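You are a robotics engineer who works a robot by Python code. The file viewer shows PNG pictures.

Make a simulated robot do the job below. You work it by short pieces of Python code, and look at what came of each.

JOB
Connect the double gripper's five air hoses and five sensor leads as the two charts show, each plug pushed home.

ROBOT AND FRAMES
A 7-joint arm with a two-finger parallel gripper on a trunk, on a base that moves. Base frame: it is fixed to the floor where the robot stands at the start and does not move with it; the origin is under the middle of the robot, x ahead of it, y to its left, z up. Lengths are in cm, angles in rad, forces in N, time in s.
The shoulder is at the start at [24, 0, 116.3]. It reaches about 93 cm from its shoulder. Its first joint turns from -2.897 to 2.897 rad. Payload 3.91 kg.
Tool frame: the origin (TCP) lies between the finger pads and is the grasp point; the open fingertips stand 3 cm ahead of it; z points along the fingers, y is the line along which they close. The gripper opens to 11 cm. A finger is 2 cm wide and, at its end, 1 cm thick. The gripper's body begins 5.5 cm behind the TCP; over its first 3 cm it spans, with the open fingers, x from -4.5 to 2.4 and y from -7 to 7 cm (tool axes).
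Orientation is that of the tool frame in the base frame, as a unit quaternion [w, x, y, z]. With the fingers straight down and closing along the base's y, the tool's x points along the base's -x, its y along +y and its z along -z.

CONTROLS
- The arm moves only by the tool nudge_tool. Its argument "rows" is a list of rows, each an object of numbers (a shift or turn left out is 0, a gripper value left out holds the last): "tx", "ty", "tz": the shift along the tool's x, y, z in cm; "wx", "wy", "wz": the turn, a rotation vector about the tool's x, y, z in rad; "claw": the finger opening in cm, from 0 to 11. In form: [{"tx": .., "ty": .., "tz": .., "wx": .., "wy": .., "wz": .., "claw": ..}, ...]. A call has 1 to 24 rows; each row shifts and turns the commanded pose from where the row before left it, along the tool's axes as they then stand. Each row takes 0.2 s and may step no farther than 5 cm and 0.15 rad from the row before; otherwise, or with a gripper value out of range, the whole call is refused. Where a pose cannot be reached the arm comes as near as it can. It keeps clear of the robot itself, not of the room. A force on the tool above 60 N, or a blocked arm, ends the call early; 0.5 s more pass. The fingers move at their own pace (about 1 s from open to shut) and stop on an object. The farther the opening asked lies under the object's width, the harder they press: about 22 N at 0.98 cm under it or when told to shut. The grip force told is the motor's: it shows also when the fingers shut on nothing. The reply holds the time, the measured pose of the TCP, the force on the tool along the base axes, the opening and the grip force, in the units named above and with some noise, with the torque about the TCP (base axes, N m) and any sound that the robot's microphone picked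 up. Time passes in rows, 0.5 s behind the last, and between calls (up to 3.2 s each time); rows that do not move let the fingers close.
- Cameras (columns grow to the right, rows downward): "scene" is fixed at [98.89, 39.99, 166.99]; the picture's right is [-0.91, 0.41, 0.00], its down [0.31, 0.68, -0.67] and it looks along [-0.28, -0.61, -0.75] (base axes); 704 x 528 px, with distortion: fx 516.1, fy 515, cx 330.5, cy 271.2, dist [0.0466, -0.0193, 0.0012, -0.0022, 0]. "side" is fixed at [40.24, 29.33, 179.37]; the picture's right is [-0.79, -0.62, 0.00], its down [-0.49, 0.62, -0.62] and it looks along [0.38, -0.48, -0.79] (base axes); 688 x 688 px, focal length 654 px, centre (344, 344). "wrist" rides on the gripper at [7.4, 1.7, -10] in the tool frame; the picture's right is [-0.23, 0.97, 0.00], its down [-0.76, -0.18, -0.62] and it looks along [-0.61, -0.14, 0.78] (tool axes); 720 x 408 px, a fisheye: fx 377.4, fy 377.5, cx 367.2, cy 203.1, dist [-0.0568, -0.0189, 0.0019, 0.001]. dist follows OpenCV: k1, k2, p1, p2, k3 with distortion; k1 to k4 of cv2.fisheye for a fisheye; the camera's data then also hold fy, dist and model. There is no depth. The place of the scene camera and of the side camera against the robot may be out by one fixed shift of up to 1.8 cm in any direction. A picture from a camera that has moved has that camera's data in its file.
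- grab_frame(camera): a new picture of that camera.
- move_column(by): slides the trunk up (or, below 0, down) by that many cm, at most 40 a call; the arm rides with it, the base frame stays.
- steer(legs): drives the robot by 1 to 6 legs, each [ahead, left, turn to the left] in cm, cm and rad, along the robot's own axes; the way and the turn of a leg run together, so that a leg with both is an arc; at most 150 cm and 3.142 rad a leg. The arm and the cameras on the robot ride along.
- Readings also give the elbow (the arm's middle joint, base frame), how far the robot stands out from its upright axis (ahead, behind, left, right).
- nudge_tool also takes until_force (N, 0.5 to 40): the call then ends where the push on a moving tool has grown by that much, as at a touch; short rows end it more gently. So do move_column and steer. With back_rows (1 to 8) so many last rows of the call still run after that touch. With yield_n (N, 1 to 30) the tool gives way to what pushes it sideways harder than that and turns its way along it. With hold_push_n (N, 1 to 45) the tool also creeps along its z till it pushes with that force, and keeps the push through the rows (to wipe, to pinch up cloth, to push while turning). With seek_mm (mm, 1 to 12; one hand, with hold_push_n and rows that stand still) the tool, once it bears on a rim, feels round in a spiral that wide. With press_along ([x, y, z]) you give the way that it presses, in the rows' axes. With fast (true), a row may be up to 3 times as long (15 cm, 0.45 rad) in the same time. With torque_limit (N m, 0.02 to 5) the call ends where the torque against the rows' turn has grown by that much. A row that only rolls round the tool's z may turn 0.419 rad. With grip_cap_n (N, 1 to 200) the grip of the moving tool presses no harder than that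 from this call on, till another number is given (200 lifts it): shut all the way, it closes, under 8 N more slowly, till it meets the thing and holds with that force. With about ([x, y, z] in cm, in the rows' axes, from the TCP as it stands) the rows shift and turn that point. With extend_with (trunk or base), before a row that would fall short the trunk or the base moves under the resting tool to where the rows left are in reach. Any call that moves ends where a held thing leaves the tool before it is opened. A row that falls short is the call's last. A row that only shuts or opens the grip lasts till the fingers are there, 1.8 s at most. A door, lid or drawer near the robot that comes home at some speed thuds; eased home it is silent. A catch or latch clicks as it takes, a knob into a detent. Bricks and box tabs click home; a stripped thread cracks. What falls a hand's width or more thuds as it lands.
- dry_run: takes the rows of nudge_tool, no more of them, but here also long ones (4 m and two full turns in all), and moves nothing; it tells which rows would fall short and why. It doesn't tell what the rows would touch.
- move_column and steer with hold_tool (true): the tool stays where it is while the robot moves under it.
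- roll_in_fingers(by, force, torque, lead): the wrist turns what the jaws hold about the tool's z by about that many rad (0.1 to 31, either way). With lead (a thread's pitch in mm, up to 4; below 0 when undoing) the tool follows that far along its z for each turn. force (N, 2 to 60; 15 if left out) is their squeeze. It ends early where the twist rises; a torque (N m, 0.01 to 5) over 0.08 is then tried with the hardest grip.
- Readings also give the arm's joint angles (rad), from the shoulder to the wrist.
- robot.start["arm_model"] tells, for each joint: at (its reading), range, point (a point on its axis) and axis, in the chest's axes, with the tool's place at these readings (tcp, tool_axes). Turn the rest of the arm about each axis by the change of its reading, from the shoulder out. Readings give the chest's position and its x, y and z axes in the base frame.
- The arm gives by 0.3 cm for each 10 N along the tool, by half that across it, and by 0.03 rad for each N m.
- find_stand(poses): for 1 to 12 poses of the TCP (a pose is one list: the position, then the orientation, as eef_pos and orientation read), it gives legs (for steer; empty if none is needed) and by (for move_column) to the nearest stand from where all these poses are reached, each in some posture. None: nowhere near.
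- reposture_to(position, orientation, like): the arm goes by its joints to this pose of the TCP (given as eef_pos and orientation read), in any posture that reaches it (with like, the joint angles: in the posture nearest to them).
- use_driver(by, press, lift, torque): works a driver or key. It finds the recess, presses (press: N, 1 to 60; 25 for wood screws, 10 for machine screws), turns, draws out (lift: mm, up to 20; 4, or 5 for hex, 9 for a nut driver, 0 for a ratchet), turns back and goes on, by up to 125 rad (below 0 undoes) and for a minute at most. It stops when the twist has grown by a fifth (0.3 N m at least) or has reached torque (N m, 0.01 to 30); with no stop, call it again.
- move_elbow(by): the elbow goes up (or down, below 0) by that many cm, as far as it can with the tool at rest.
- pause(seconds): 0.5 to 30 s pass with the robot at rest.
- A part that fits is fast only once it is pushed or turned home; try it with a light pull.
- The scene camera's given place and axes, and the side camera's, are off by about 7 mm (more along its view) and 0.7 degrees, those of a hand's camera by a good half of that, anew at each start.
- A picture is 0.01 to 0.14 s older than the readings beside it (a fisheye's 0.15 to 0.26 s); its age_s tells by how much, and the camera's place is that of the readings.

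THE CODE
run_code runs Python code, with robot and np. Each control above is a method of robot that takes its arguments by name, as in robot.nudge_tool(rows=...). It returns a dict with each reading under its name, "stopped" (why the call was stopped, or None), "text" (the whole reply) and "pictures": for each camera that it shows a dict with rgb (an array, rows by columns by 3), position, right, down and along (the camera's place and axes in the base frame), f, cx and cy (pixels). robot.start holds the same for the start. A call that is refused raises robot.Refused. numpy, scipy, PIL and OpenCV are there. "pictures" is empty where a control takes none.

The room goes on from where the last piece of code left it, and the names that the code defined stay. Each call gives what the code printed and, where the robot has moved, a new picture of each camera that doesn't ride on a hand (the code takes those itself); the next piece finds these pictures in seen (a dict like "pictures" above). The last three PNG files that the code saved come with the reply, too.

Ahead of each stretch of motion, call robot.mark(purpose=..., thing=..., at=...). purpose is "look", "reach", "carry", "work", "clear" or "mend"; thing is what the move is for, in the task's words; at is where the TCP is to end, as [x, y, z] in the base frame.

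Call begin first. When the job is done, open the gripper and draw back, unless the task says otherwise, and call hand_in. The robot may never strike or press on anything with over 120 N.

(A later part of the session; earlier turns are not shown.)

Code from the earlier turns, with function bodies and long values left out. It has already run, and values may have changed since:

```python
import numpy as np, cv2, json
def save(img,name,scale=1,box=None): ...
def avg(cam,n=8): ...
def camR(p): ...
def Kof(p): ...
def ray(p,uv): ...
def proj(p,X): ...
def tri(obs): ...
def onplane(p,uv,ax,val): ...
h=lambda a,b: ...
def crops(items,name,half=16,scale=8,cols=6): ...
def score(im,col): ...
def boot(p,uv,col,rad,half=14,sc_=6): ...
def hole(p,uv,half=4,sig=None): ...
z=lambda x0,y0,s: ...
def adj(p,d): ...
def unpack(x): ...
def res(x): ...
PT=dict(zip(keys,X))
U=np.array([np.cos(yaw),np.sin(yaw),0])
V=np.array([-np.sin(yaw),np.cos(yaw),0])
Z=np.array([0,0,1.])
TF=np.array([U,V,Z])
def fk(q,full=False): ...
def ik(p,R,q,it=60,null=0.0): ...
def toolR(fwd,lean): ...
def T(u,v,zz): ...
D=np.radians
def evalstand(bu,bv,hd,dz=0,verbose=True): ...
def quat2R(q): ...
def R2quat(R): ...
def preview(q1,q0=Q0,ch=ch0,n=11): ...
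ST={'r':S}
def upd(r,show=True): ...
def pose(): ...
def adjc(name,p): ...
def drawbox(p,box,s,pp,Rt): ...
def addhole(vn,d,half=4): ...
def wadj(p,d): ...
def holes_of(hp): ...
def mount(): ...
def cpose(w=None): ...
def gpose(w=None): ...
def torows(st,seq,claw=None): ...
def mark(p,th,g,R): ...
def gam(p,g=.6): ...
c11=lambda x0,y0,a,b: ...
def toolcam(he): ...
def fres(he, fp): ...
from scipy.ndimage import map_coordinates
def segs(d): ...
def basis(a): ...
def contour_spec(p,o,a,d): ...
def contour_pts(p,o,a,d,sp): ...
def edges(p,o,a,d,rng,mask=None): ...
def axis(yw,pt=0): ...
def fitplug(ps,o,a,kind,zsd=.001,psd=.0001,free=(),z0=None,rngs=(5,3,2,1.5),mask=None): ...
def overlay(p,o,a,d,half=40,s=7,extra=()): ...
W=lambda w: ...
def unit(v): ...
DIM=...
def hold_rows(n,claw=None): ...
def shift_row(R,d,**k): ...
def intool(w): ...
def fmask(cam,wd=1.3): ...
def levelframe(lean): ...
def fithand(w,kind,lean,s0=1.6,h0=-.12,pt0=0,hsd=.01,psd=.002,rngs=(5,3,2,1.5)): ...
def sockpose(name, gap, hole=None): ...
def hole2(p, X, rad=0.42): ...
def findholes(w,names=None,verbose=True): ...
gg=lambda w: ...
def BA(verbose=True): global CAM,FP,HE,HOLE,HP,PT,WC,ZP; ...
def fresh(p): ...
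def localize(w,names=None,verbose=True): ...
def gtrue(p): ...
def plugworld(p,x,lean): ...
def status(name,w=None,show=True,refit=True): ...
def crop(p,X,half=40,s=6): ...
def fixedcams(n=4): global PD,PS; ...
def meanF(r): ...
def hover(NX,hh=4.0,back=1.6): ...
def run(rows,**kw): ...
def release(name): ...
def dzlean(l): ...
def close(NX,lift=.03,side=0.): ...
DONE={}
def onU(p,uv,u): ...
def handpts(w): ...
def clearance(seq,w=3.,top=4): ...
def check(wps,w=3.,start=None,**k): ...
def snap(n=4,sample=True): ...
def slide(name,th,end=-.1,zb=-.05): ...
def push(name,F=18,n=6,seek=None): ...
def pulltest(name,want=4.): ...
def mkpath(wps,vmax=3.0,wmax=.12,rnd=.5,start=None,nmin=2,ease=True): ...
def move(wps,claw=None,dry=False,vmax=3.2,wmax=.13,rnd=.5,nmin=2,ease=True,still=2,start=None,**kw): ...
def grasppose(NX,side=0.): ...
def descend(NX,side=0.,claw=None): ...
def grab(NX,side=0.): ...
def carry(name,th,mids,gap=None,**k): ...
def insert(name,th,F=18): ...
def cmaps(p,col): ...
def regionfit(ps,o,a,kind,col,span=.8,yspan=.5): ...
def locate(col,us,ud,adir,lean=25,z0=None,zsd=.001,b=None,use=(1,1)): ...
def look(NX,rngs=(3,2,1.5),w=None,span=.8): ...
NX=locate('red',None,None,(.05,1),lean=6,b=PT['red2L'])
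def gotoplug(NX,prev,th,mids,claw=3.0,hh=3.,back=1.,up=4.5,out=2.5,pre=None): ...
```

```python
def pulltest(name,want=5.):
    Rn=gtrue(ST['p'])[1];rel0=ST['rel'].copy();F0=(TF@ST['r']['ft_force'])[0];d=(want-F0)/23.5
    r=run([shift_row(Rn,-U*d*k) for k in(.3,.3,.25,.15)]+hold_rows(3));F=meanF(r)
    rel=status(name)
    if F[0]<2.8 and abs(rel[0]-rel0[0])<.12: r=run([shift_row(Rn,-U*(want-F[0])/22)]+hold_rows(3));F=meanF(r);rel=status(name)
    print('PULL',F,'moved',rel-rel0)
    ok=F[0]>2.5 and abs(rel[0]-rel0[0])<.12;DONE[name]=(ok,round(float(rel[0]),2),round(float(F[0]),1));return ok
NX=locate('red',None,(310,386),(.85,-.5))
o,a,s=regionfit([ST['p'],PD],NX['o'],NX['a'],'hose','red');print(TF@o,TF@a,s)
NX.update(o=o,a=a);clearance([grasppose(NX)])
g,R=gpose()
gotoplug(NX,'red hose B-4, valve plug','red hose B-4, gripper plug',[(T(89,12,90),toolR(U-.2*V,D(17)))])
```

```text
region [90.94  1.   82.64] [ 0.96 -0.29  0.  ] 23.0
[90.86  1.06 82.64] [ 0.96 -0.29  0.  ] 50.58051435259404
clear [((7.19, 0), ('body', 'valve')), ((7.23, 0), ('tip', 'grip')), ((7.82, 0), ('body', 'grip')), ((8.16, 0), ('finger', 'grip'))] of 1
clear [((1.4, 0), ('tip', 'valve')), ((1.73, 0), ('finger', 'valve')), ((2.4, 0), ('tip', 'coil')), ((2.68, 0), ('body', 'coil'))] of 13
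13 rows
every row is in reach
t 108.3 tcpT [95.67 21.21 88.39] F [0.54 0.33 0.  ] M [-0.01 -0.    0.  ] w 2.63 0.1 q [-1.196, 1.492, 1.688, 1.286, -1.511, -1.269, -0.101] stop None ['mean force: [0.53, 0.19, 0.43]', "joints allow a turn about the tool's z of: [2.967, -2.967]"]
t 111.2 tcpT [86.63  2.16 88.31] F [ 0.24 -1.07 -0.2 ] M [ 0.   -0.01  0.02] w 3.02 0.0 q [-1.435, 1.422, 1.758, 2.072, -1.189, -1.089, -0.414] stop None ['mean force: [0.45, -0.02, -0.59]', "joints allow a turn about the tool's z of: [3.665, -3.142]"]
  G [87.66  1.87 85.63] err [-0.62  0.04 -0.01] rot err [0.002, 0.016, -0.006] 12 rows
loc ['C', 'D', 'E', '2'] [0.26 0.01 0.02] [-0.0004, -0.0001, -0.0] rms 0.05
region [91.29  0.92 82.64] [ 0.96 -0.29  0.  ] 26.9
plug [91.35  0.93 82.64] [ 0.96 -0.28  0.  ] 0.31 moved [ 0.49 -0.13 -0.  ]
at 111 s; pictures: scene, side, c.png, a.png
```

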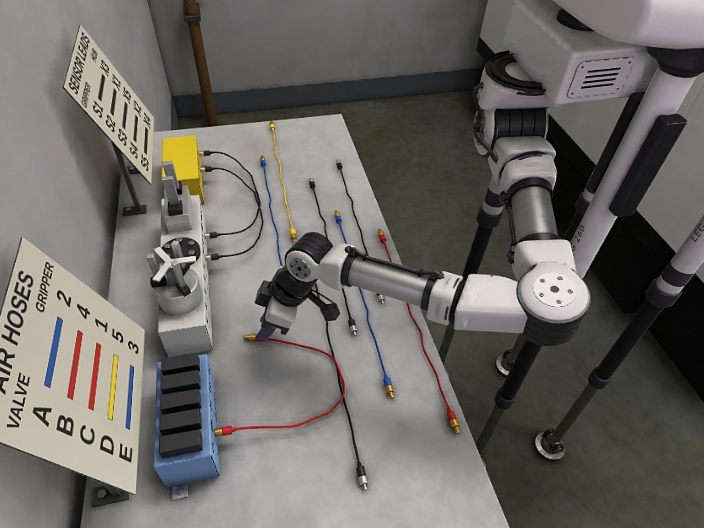

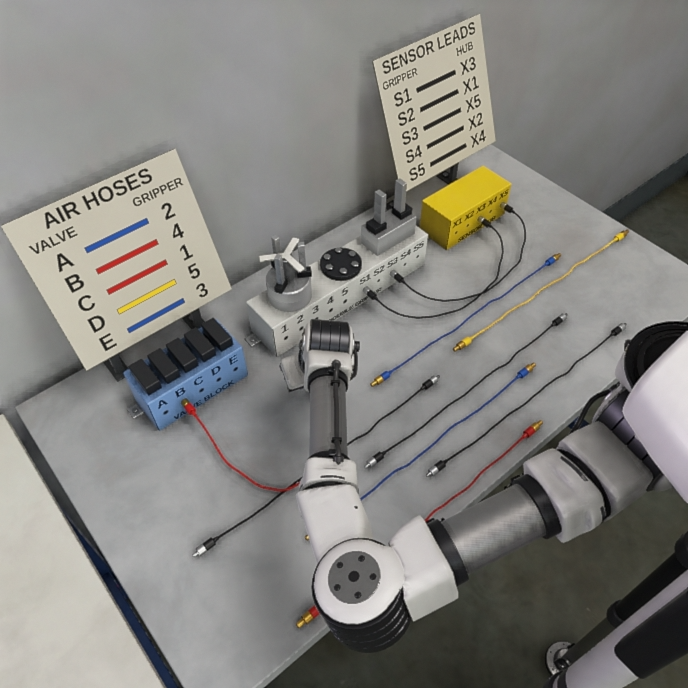

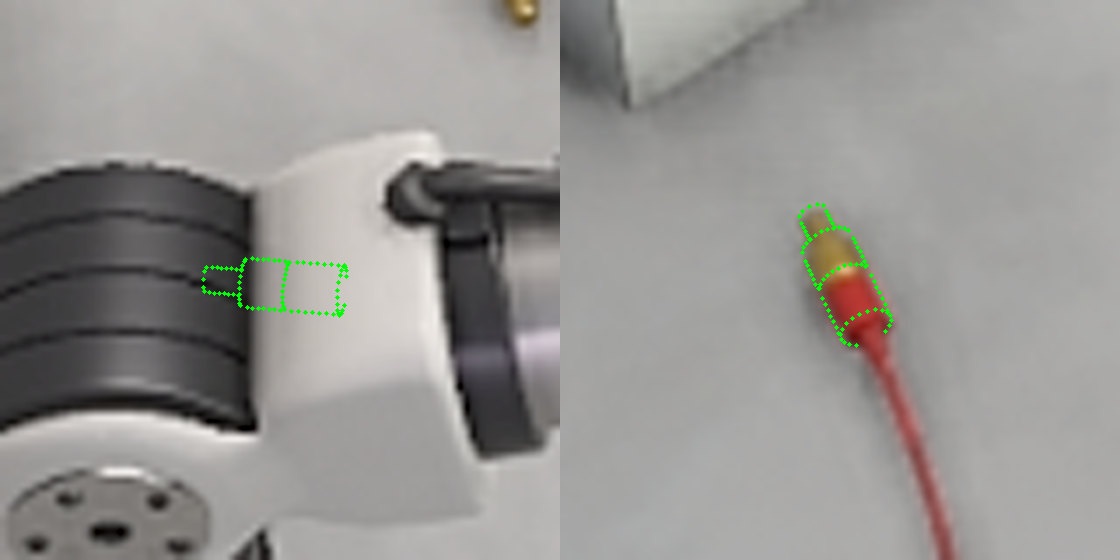

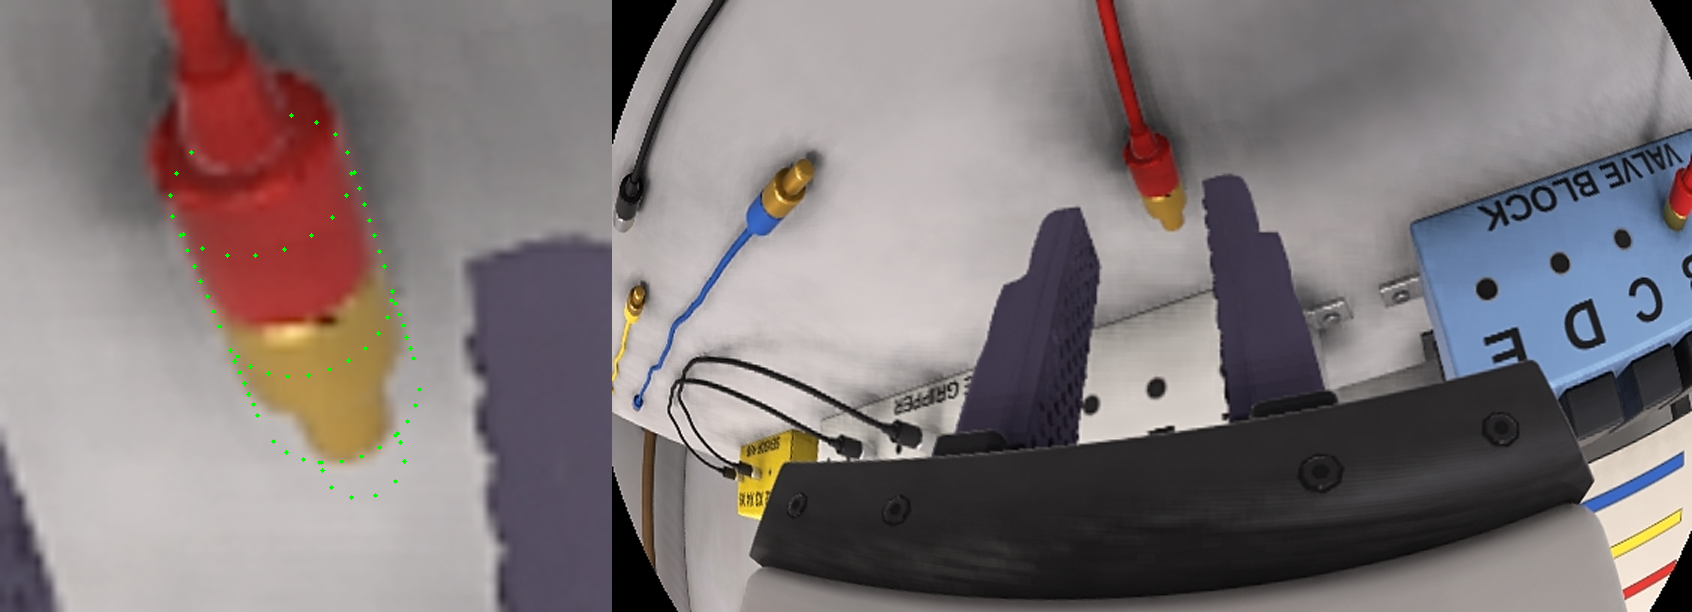

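```python
def regionfit(ps,o,a,kind,col,span=.8,yspan=.5):
    d=DIM[kind];L=d['Lc']+d['Lb'];maps=[cmaps(p,col) for p in ps];Lc=d['Lc'];Lp=d['Lp'];r=.69;hh=lambda l,r:np.sqrt(r*r-l*l)
    S_=[(s,l,hh(l,r),1,0) for s in np.linspace(-L+.15,-Lc-.1,5) for l in(-.5,0,.5)]+[(s,l,hh(l,r),-1,1) for s in np.linspace(-Lc+.1,-.15,4) for l in(-.5,0,.5)]+[(s,l,.1,0,1) for s in(.5*Lp,.85*Lp) for l in(-.15,.15)]
    S_+=[(s,0,0,1,0) for s in(-L-.4,-L-.8,-L-1.2,-L-1.7)]+[(s,l,0,-.6,-.6) for s in np.linspace(-L+.2,-.2,5) for l in(-.88,.88)]+[(.9*Lp,l,0,-.5,-.7) for l in(-.65,.65)]+[(Lp+.3,0,.4,-.5,-.7)]
    S_=np.array(S_);c0=o-1.6*a;y0=np.arctan2(a[1],a[0]);best=(-1e9,)
    for sp,ys,n in((span,yspan,13),(span/4,yspan/4,7)):
        gx,gy=np.meshgrid(np.linspace(-sp,sp,n),np.linspace(-sp,sp,n));C=c0+np.c_[gx.ravel(),gy.ravel(),0*gx.ravel()]
        for yw in y0+np.linspace(-ys,ys,n):
            ax_=axis(yw,np.arcsin(a[2]));tot=np.zeros(len(C))
            for p,(m1,m2) in zip(ps,maps):
                e=unit(np.cross(ax_,p['position']-c0));nn=np.cross(e,ax_);Q=C[:,None]+(S_[:,0:1]+1.6)*ax_+S_[:,1:2]*e+S_[:,2:3]*nn;u=proj(p,Q.reshape(-1,3))
                tot+=(map_coordinates(m1,[u[:,1],u[:,0]],order=1).reshape(len(C),-1)*S_[:,3]+map_coordinates(m2,[u[:,1],u[:,0]],order=1).reshape(len(C),-1)*S_[:,4]).sum(1)
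            i=tot.argmax()
            if tot[i]>best[0]: best=(tot[i],C[i],yw)
        c0,y0=best[1],best[2]
    a=axis(y0,np.arcsin(a[2]));return c0+1.6*a,a,best[0]
look(NX,w=ST['w'],span=1.)
```

```text
loc ['C', 'D', 'E', '2'] [0.26 0.01 0.02] [-0.0004, -0.0001, -0.0] rms 0.05
region [90.7   1.09 82.64] [ 0.95 -0.3   0.  ] 31.5
plug [90.76  1.1  82.64] [ 0.96 -0.28  0.  ] 0.37 moved [-0.6   0.17 -0.  ]
at 111 s; pictures: a.png
```

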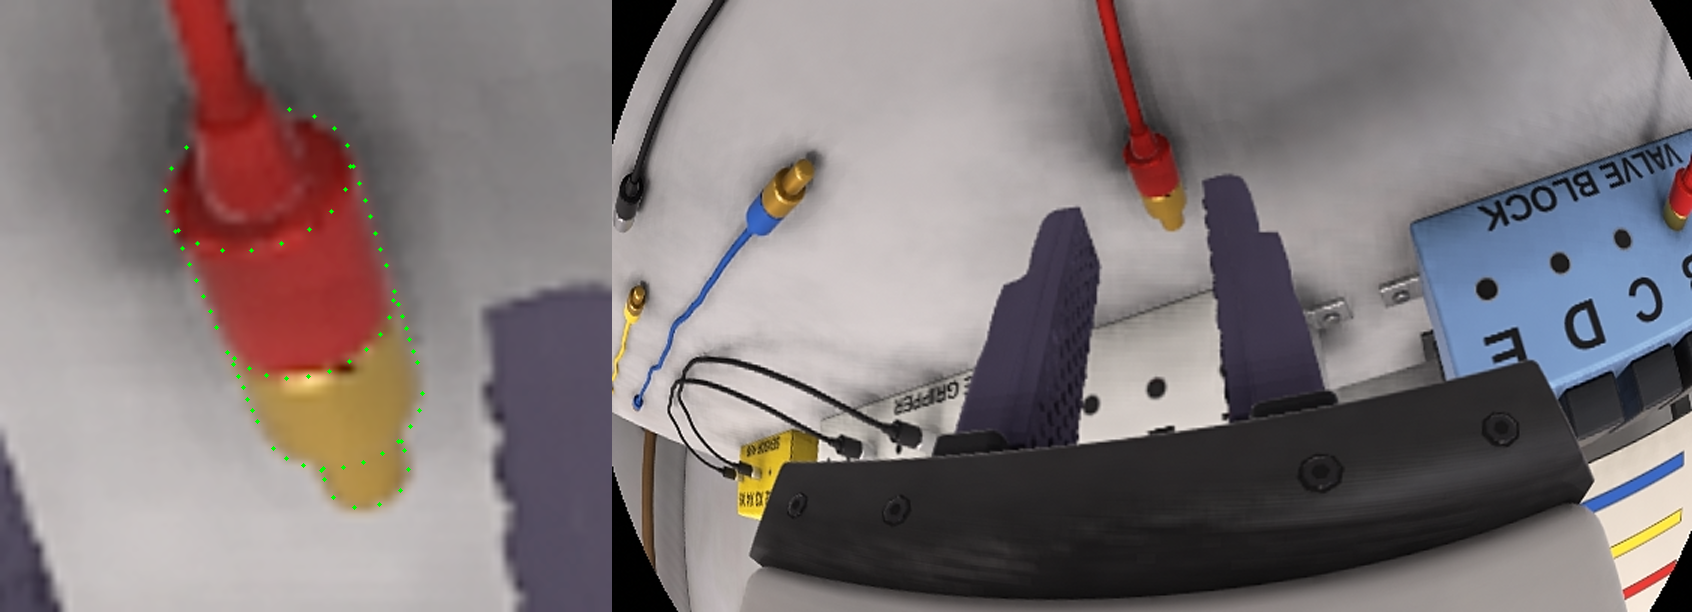

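```python
if grab(NX):
    g,R=gpose();l=D(25)
    clearance([sockpose('4',-.1)],2.6)
    ok=carry('4','red hose B-4, gripper plug',lambda g1,R1:[(g+Z*2.5-V*1.5,R),(g1-U*2.5+V*1.0+Z*.3,R1)])
```

```text
t 114.0 tcpT [87.8   1.92 85.15] F [-0.08 -0.12  0.3 ] M [-0.02 -0.    0.02] w 2.97 0.1 q [-1.405, 1.377, 1.806, 2.021, -1.115, -1.042, -0.426] stop stopped in row 12: the force on the tool changed by as much as was asked; the commanded pose now lies on the row's line, as far along as the tool got ["joints allow a turn about the tool's z of: [4.189, -3.316]", "stopped in row 12: the force on the tool changed by as much as was asked; the commanded pose now lies on the row's line, as far along as the tool got"]
  touch G [88.95  1.58 82.64] aim [89.12  1.58 82.62]
t 116.0 tcpT [87.87  1.89 85.27] F [ 1.69  0.69 -0.5 ] M [-0.02  0.01 -0.02] w 1.29 22.1 q [-1.405, 1.379, 1.805, 2.021, -1.117, -1.044, -0.426] stop None ['mean force: [-0.15, 0.26, 0.09]', "joints allow a turn about the tool's z of: [4.189, -3.316]"]
in hand [ 1.68 -0.07 -0.02 -0.02  0.  ] 0.45 G [88.99  1.6  82.61]
clear [((0.51, 0), ('body', 'star')), ((0.59, 0), ('tip', 'grip')), ((1.0, 0), ('tip', 'star')), ((1.32, 0), ('body', 'cyl'))] of 1
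clear [((2.61, 8), ('body', 'star')), ((2.69, 8), ('tip', 'grip')), ((3.14, 8), ('tip', 'star')), ((3.42, 8), ('body', 'cyl'))] of 9
9 rows
every row is in reach
t 118.3 tcpT [ 93.28 -10.94  88.44] F [-0.66  0.67 -0.8 ] M [-0.02  0.04  0.  ] w 1.29 22.0 q [-1.009, 1.349, 1.684, 1.972, -0.953, -1.319, -1.025] stop None ['mean force: [0.04, -0.06, 0.11]', "joints allow a turn about the tool's z of: [4.538, -2.793]"]
  G [ 94.23 -10.73  85.77] err [-0.09 -0.05 -0.18] rot err [0.002, 0.0, -0.001] 9 rows
loc ['1', '2', '3', 'S2', 'S4', 'S5'] [ 0.29 -0.15  0.07] [0.0009, -0.0002, -0.002] rms 0.06
4 collar rel [-1.8  -0.23 -0.1 ] axis [1.0, -0.003, 0.0] in hand [1.67, -0.04, -0.02, -0.01, 0.0] 0.33
at 118 s; pictures: scene, side, b.png, a.png
```

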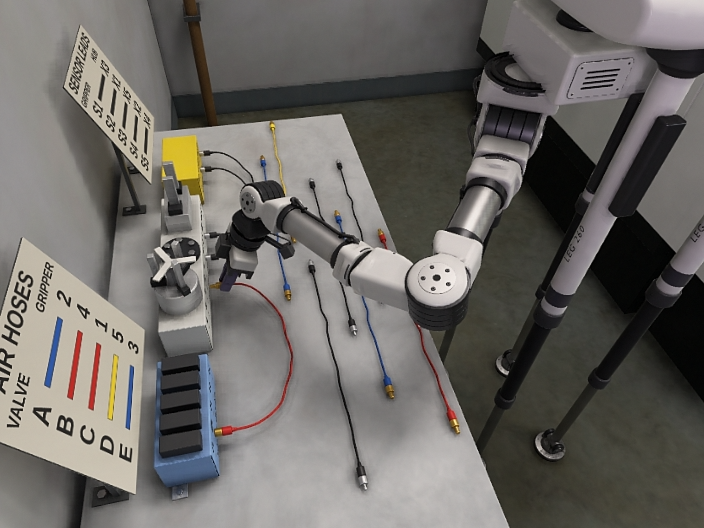

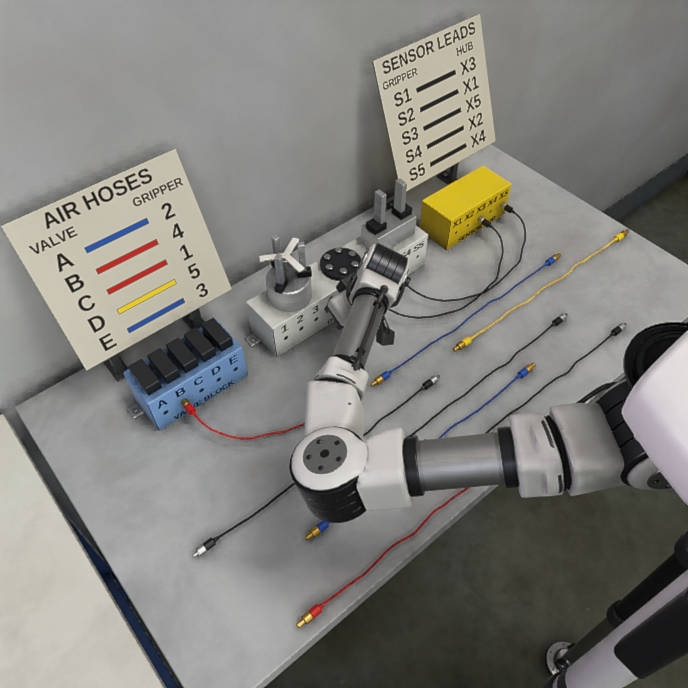

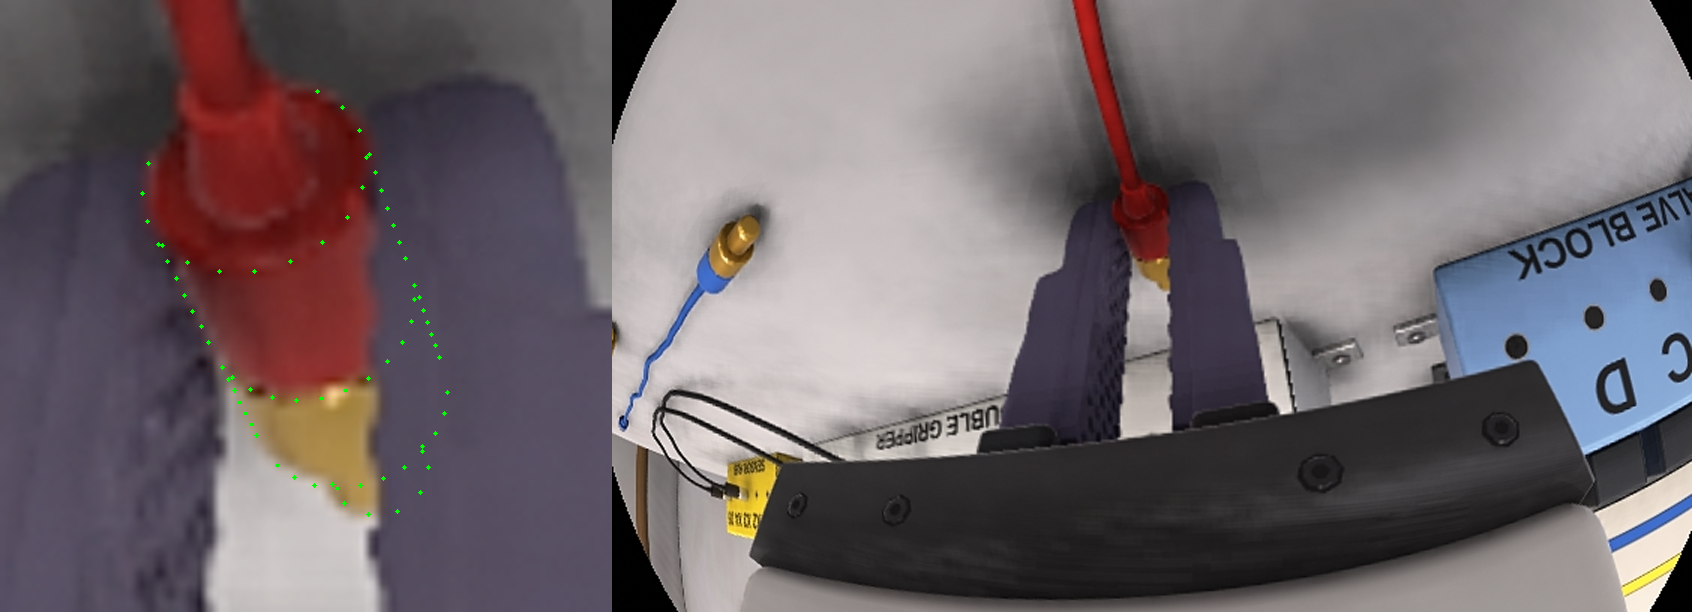

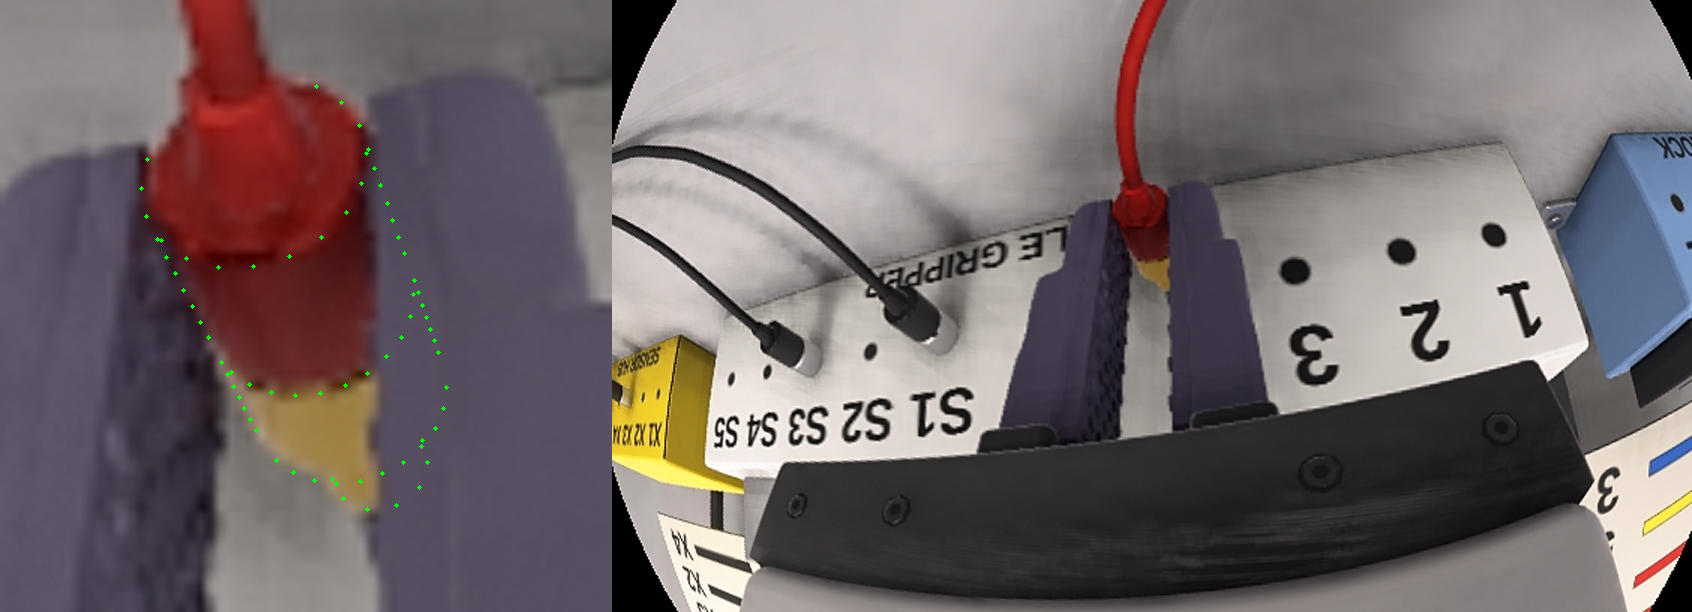

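```python
print(insert('4','red hose B-4, gripper plug',F=20))
```

```text
t 120.8 tcpT [ 94.48 -10.51  88.56] F [ 0.38 -1.66  2.4 ] M [-0.04 -0.08 -0.03] w 1.29 21.9 q [-0.991, 1.346, 1.669, 1.929, -0.963, -1.312, -1.0] stop stopped in row 9: the force on the tool changed by as much as was asked; the commanded pose now lies on the row's line, as far along as the tool got ["joints allow a turn about the tool's z of: [4.363, -2.793]", "stopped in row 9: the force on the tool changed by as much as was asked; the commanded pose now lies on the row's line, as far along as the tool got"]
loc ['1', '2', '3', 'S2', 'S4', 'S5'] [ 0.16 -0.1   0.04] [0.0005, -0.0001, -0.002] rms 0.07
4 collar rel [-0.52  0.04  0.06] axis [1.0, -0.0, 0.0] in hand [1.66, -0.02, -0.02, -0.0, -0.0] 0.31
t 122.2 tcpT [ 94.96 -10.65  88.59] F [-18.84  -0.58   5.8 ] M [-0.03  0.24 -0.02] w 1.28 22.0 q [-0.974, 1.344, 1.66, 1.897, -0.981, -1.314, -0.986] stop None ['mean force: [-10.7, 0.66, 5.22]', "joints allow a turn about the tool's z of: [4.363, -2.793]", 'heard: snap']
loc ['1', '2', '3', 'S2', 'S4', 'S5'] [ 0.19  0.07 -0.02] [0.0012, -0.0, -0.0018] rms 0.07
4 collar rel [-0.03  0.01  0.04] axis [1.0, 0.005, -0.013] in hand [1.63, -0.04, -0.02, -0.0, -0.0] 0.26
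t 123.7 tcpT [ 95.   -10.58  88.54] F [ 6.35 -2.66  2.2 ] M [-0.06 -0.22 -0.09] w 1.28 22.2 q [-0.986, 1.337, 1.663, 1.918, -0.951, -1.309, -0.993] stop None ['mean force: [5.25, -3.7, 2.48]', "joints allow a turn about the tool's z of: [4.363, -2.793]"]
loc ['1', '2', '3', 'S2', 'S4', 'S5'] [ 0.17 -0.   -0.05] [0.0002, -0.0, -0.0018] rms 0.08
4 collar rel [-0.03  0.01  0.02] axis [1.0, 0.001, 0.009] in hand [1.64, -0.02, -0.02, -0.0, 0.0] 0.23
PULL [ 5.94 -2.45  2.48] moved [ 0.   -0.01 -0.02]
True
at 124 s; pictures: scene, side, a.png
```

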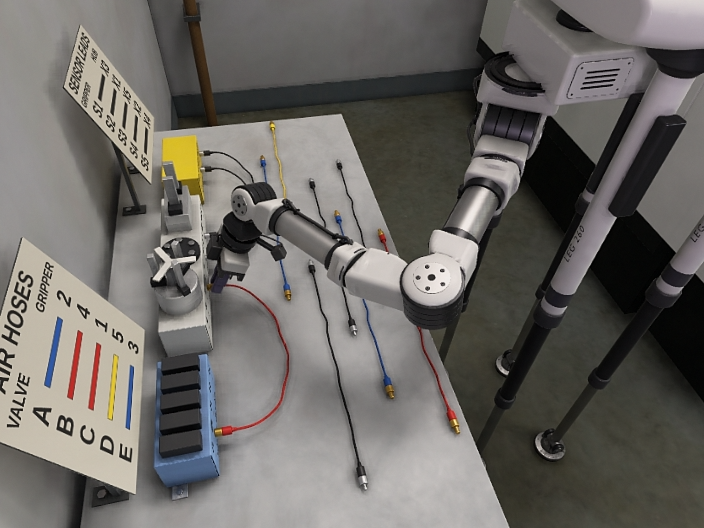

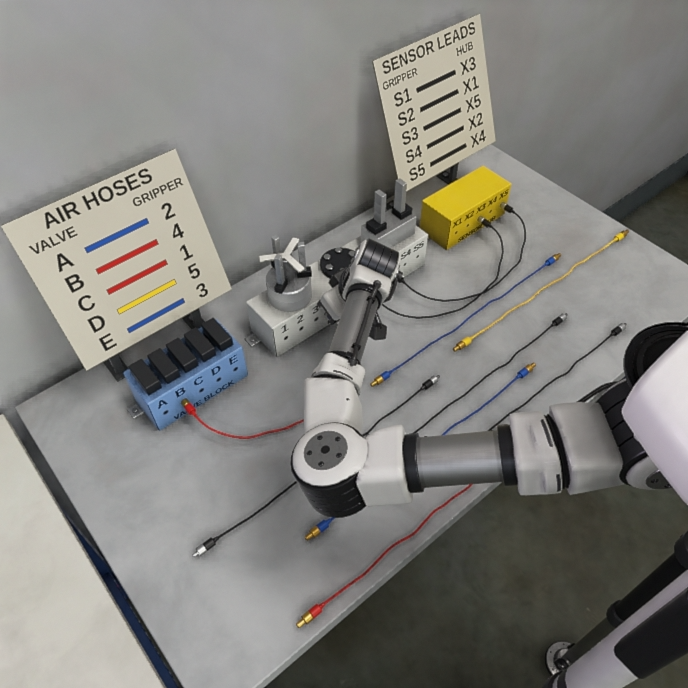

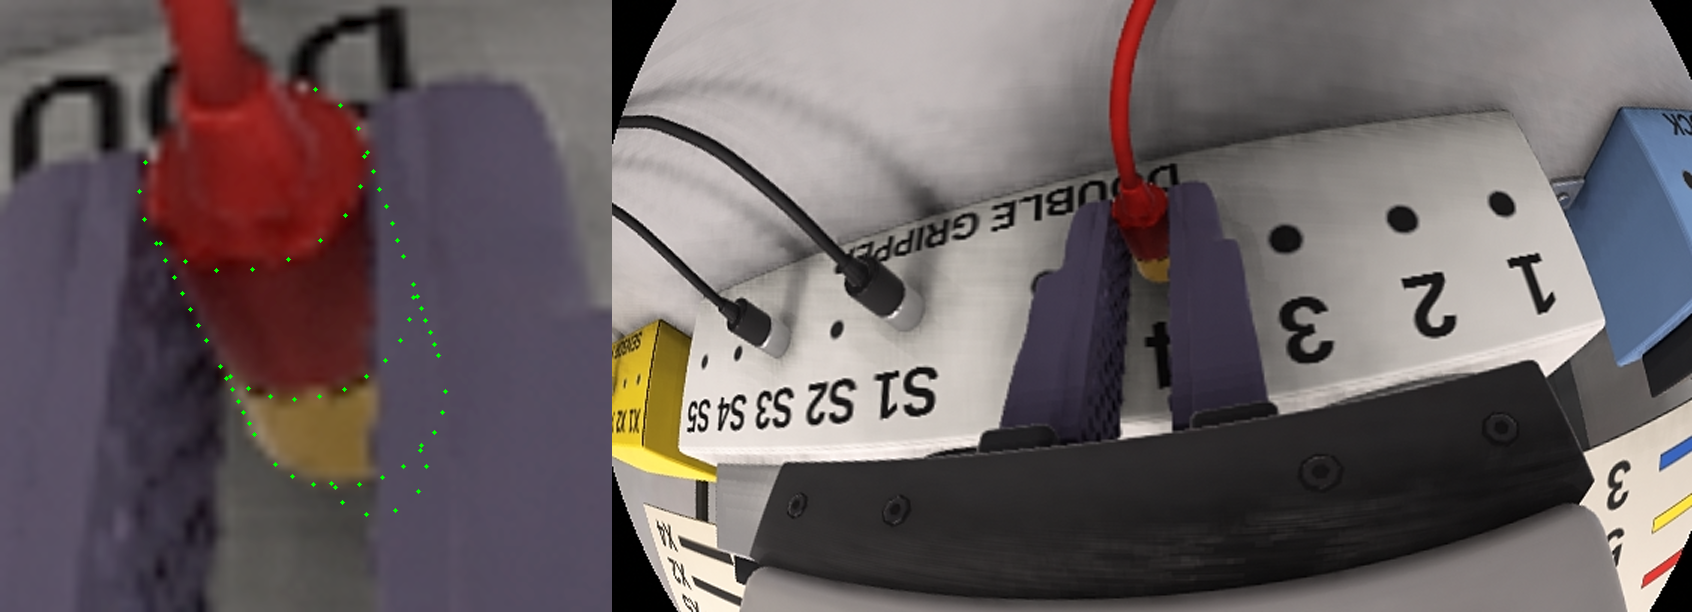

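```python
NX=locate('blue',None,None,(0,1),b=PT['blue2L'])
gotoplug(NX,'red hose B-4, gripper plug','blue hose A-2, valve plug',[(T(86,-13,90.5),toolR(U*.7+V,D(25)))])
```

```text
region [81.79 -7.9  82.64] [-0.  1.  0.] 52.9
clear [((1.44, 0), ('tip', 'grip')), ((1.46, 0), ('body', 'star')), ((1.63, 0), ('tip', 'star')), ((2.31, 0), ('finger', 'star'))] of 19
18 rows
every row is in reach
t 125.5 tcpT [ 94.96 -10.73  88.55] F [ 0.08  1.45 -0.2 ] M [-0.01  0.01  0.01] w 2.6 0.0 q [-0.983, 1.339, 1.66, 1.913, -0.962, -1.314, -0.988] stop None ['mean force: [0.16, -0.16, 0.19]', "joints allow a turn about the tool's z of: [4.363, -2.793]"]
t 129.6 tcpT [ 81.49 -11.74  88.04] F [-1.01  0.39  0.5 ] M [-0.01 -0.02 -0.02] w 3.02 0.0 q [-0.771, 1.578, 1.847, 2.037, -1.33, -1.742, -2.859] stop None ['mean force: [-0.27, 0.21, 0.07]', "joints allow a turn about the tool's z of: [5.76, -0.175]"]
  G [ 81.51 -10.64  85.48] err [-0.28 -0.04 -0.16] rot err [-0.001, 0.003, 0.005] 18 rows
loc ['1', '2', '3', '5'] [0.03 0.1  0.06] [0.0003, -0.0001, -0.0001] rms 0.04
region [81.79 -8.05 82.64] [0.02 1.   0.  ] 31.9
plug [81.76 -8.02 82.64] [ 0.  1. -0.] 0.39 moved [-0.04 -0.12 -0.  ]
at 130 s; pictures: scene, side, c.png, a.png
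```

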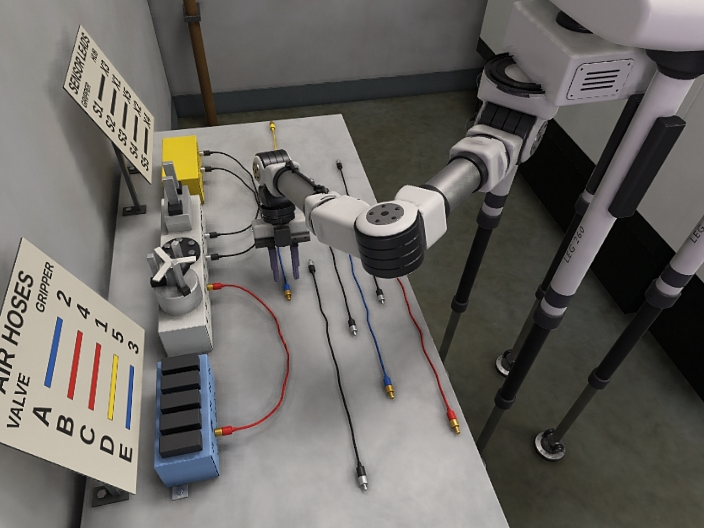

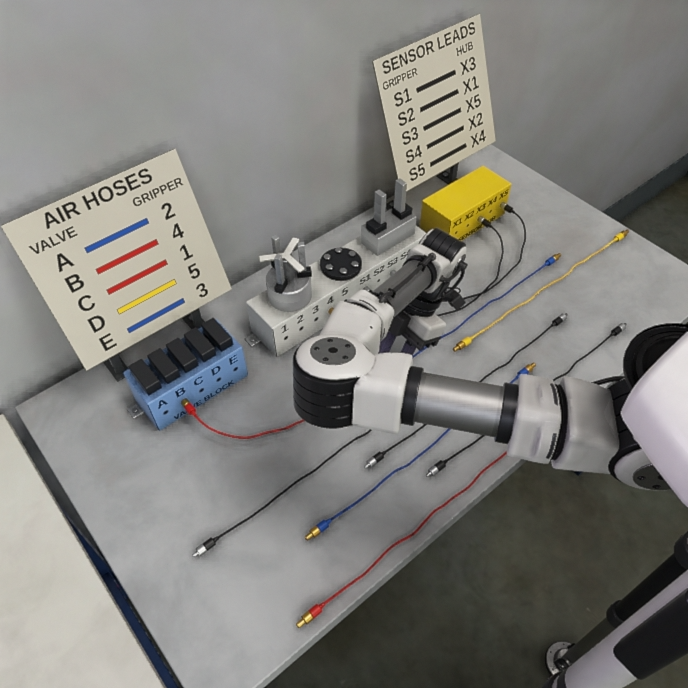

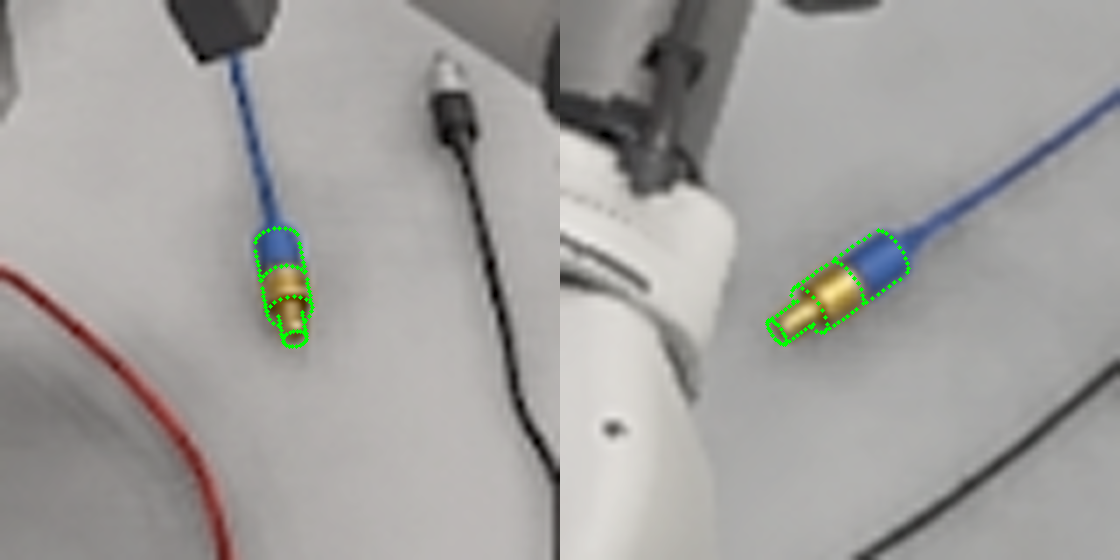

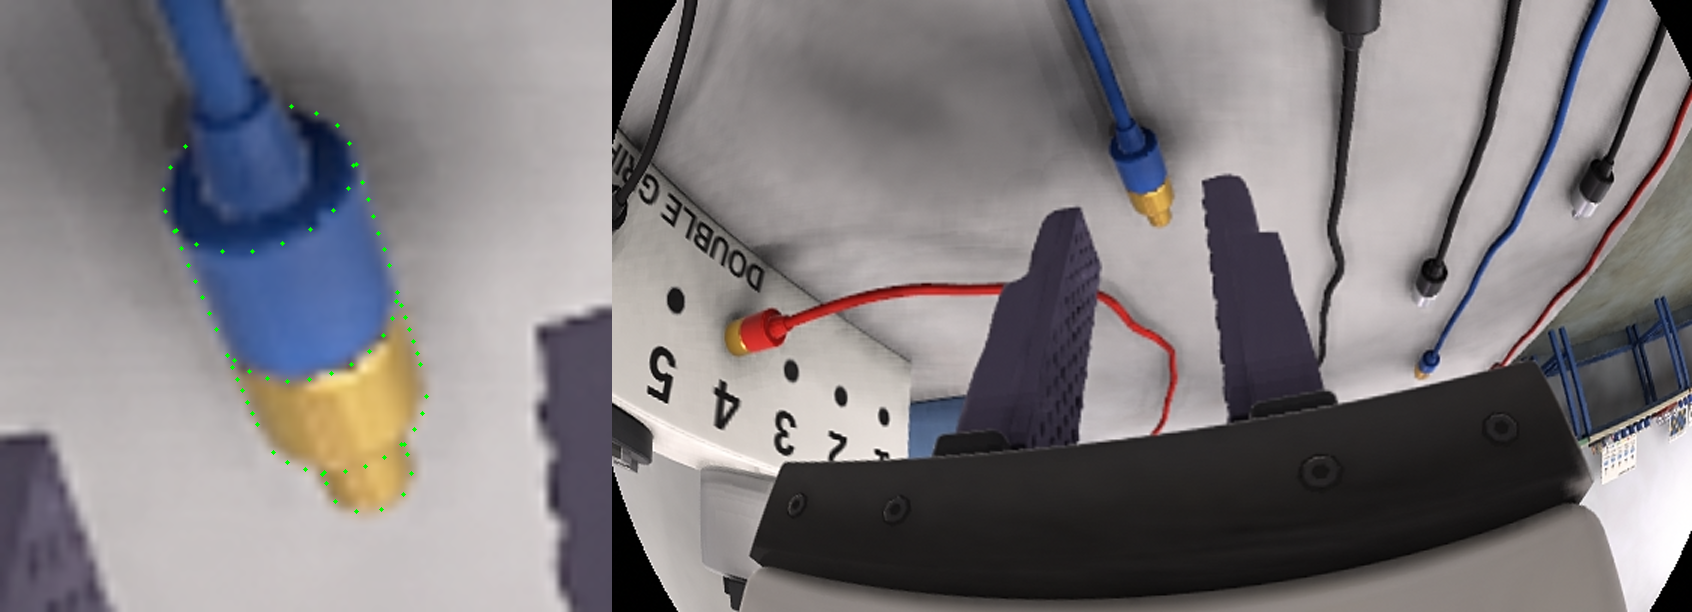

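```python
if grab(NX):
    g,R=gpose();l=NX['lean']
    ok=carry('A','blue hose A-2, valve plug',lambda g1,R1:[(g+Z*4+V*3,R),(T(79.5,13,88),toolR(V+.25*U,l)),(T(83,26.5,87.8),toolR(V*.5+U,l)),(g1-U*2.8+Z*.4,R1)])
```

```text
t 132.3 tcpT [ 81.7  -10.91  85.15] F [ 0.48  1.03 -0.5 ] M [-0.02 -0.01  0.  ] w 3.02 0.1 q [-0.78, 1.538, 1.899, 2.014, -1.265, -1.709, -2.838] stop stopped in row 11: the force on the tool changed by as much as was asked; the commanded pose now lies on the row's line, as far along as the tool got ["joints allow a turn about the tool's z of: [5.76, -0.175]", "stopped in row 11: the force on the tool changed by as much as was asked; the commanded pose now lies on the row's line, as far along as the tool got"]
  touch G [81.65 -9.62 82.61] aim [81.75 -9.72 82.62]
t 133.6 tcpT [ 81.71 -10.91  85.15] F [ 0.59 -0.79  0.1 ] M [ 0.   -0.01  0.04] w 1.31 21.8 q [-0.78, 1.538, 1.899, 2.014, -1.265, -1.707, -2.838] stop None ['mean force: [0.11, -0.01, 0.08]', "joints allow a turn about the tool's z of: [5.76, -0.175]"]
in hand [ 1.76 -0.01 -0.02  0.   -0.  ] 0.26 G [81.66 -9.62 82.61]
clear [((2.78, 25), ('tip', 'valve')), ((3.74, 25), ('finger', 'valve')), ((3.78, 25), ('tip', 'coil')), ((4.74, 25), ('finger', 'coil'))] of 26
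21 rows
every row is in reach
t 138.3 tcpT [92.9  24.64 88.54] F [ 0.14 -0.17  0.1 ] M [ 0.   -0.01  0.  ] w 1.31 22.1 q [-1.389, 1.628, 1.878, 1.492, -1.609, -0.836, -0.106] stop None ['mean force: [0.15, -0.27, -0.01]', "joints allow a turn about the tool's z of: [3.142, -3.316]"]
  G [94.1 24.8 86. ] err [-0.13 -0.04  0.05] rot err [-0.0, 0.002, 0.003] 21 rows
loc ['C', 'D', 'E'] [ 0.27 -0.03  0.09] [0.0002, -0.0002, 0.0001] rms 0.05
A collar rel [-1.86 -0.06  0.14] axis [1.0, 0.003, -0.002] in hand [1.76, -0.04, -0.02, 0.0, -0.0] 0.24
at 138 s; pictures: scene, side, b.png, a.png
```

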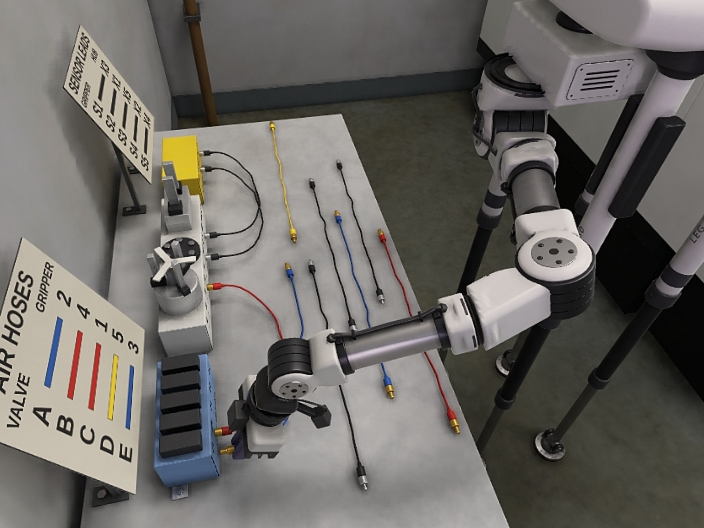

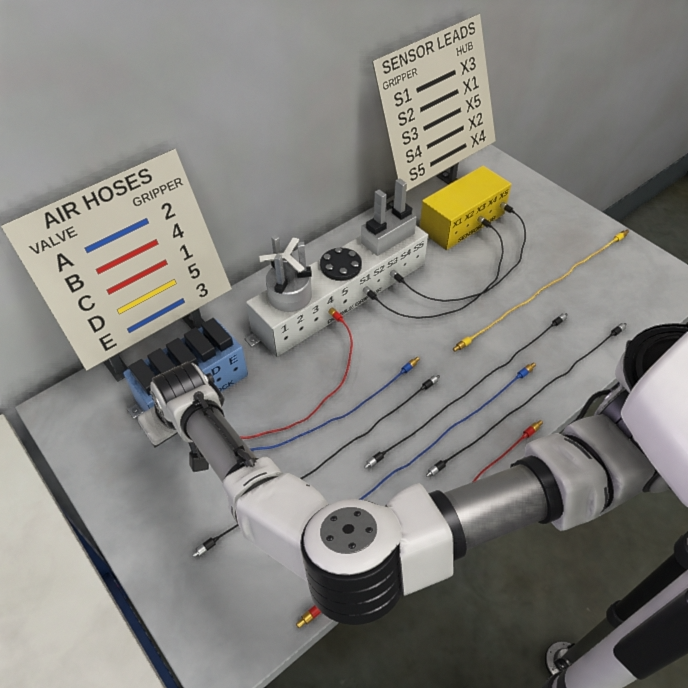

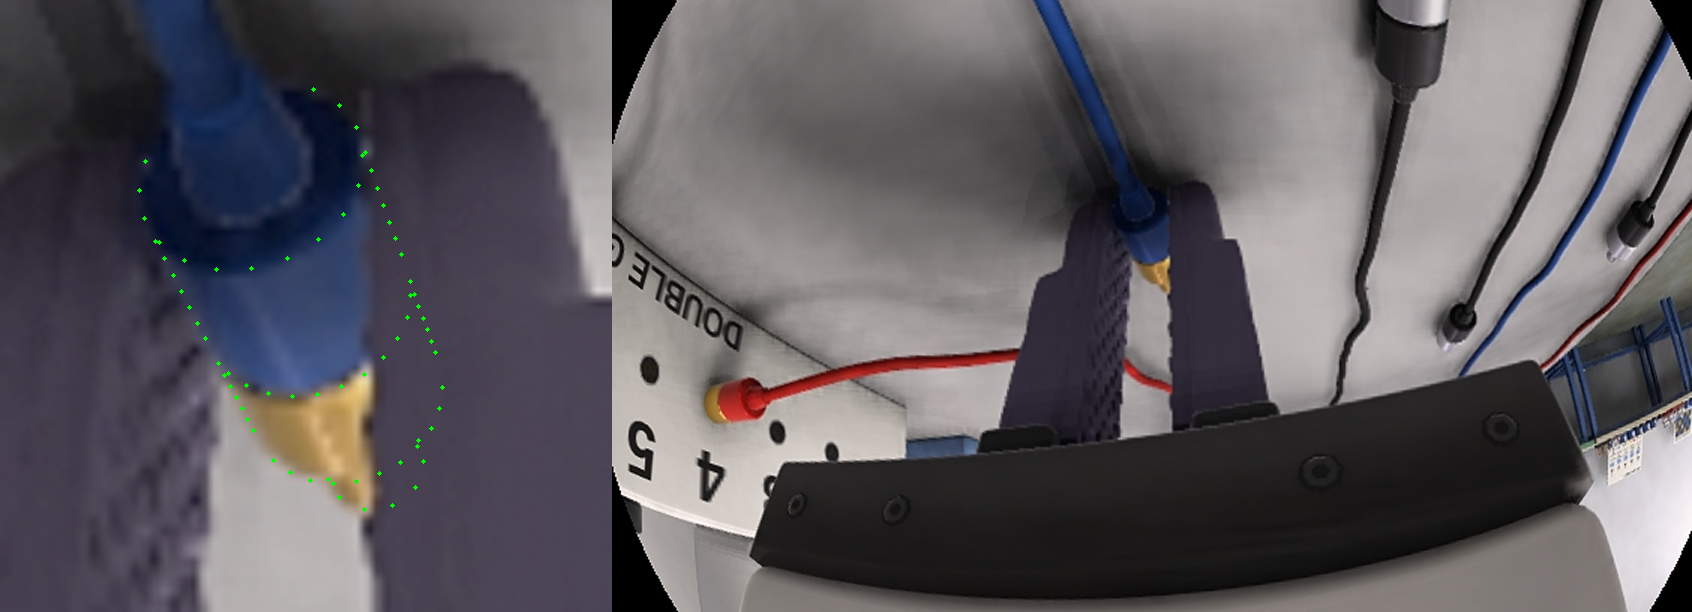

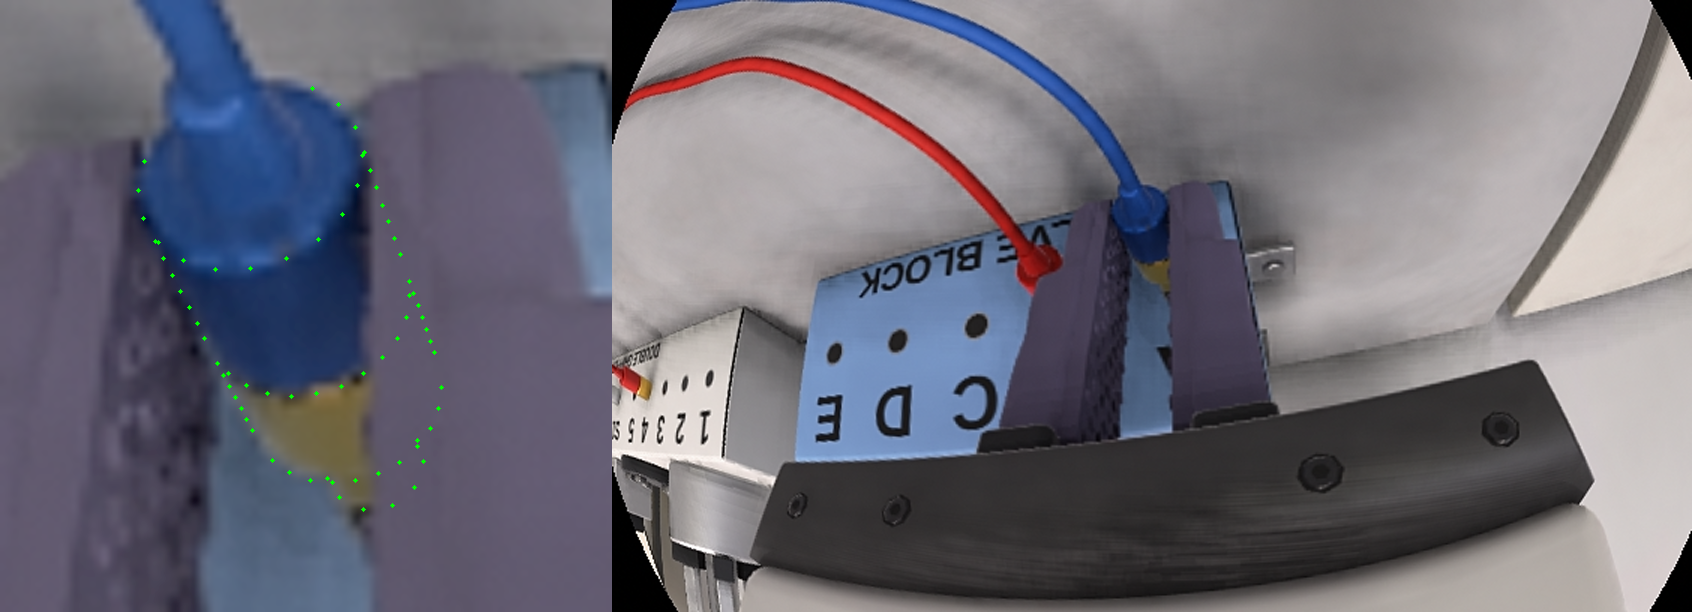

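```python
ok=insert('A','blue hose A-2, valve plug',F=20);print(ok)
NX=locate('blue',(290,273),(407,367),(0,-1),lean=28)
clearance([grasppose(NX)])
```

```text
t 140.7 tcpT [94.41 24.9  88.38] F [ 0.47  0.62 -0.5 ] M [-0.01 -0.03  0.04] w 1.31 21.9 q [-1.356, 1.606, 1.874, 1.44, -1.613, -0.834, -0.08] stop stopped in row 9: the force on the tool changed by as much as was asked; the commanded pose now lies on the row's line, as far along as the tool got ["joints allow a turn about the tool's z of: [2.967, -2.967]", "stopped in row 9: the force on the tool changed by as much as was asked; the commanded pose now lies on the row's line, as far along as the tool got"]
loc ['C', 'D', 'E', '1'] [ 0.24  0.02 -0.03] [0.0019, 0.0, -0.0007] rms 0.12
A collar rel [-0.48  0.05 -0.02] axis [1.0, -0.003, 0.005] in hand [1.73, -0.04, -0.02, 0.0, -0.0] 0.21
t 142.3 tcpT [94.95 24.84 88.59] F [-20.04  -1.15   0.3 ] M [-0.03  0.42  0.  ] w 1.31 22.5 q [-1.326, 1.6, 1.868, 1.401, -1.625, -0.867, -0.07] stop None ['mean force: [-11.48, 2.33, -1.91]', "joints allow a turn about the tool's z of: [2.967, -2.967]", 'heard: snap']
loc ['C', 'D', 'E', '1'] [ 0.24  0.03 -0.03] [0.0001, -0.0001, 0.0001] rms 0.06
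A collar rel [0.02 0.05 0.01] axis [1.0, -0.001, -0.017] in hand [1.74, -0.04, -0.02, -0.0, -0.0] 0.23
t 143.9 tcpT [94.91 24.8  88.54] F [ 6.02  2.39 -4.8 ] M [0.1  0.03 0.08] w 1.31 22.3 q [-1.34, 1.6, 1.866, 1.426, -1.599, -0.85, -0.093] stop None ['mean force: [6.18, 1.27, -5.12]', "joints allow a turn about the tool's z of: [2.967, -2.967]"]
loc ['C', 'D', 'E', '1'] [ 0.27 -0.    0.07] [0.0003, -0.0002, 0.0001] rms 0.04
A collar rel [ 0.05  0.03 -0.02] axis [1.0, 0.002, -0.001] in hand [1.73, -0.04, -0.02, -0.0, -0.0] 0.23
PULL [ 5.75  2.6  -5.12] moved [ 0.02 -0.02 -0.03]
True
region [ 80.53 -16.12  82.64] [ 0.04 -1.    0.  ] 52.0
clear [] of 1
at 144 s; pictures: scene, side, a.png, c.png
```

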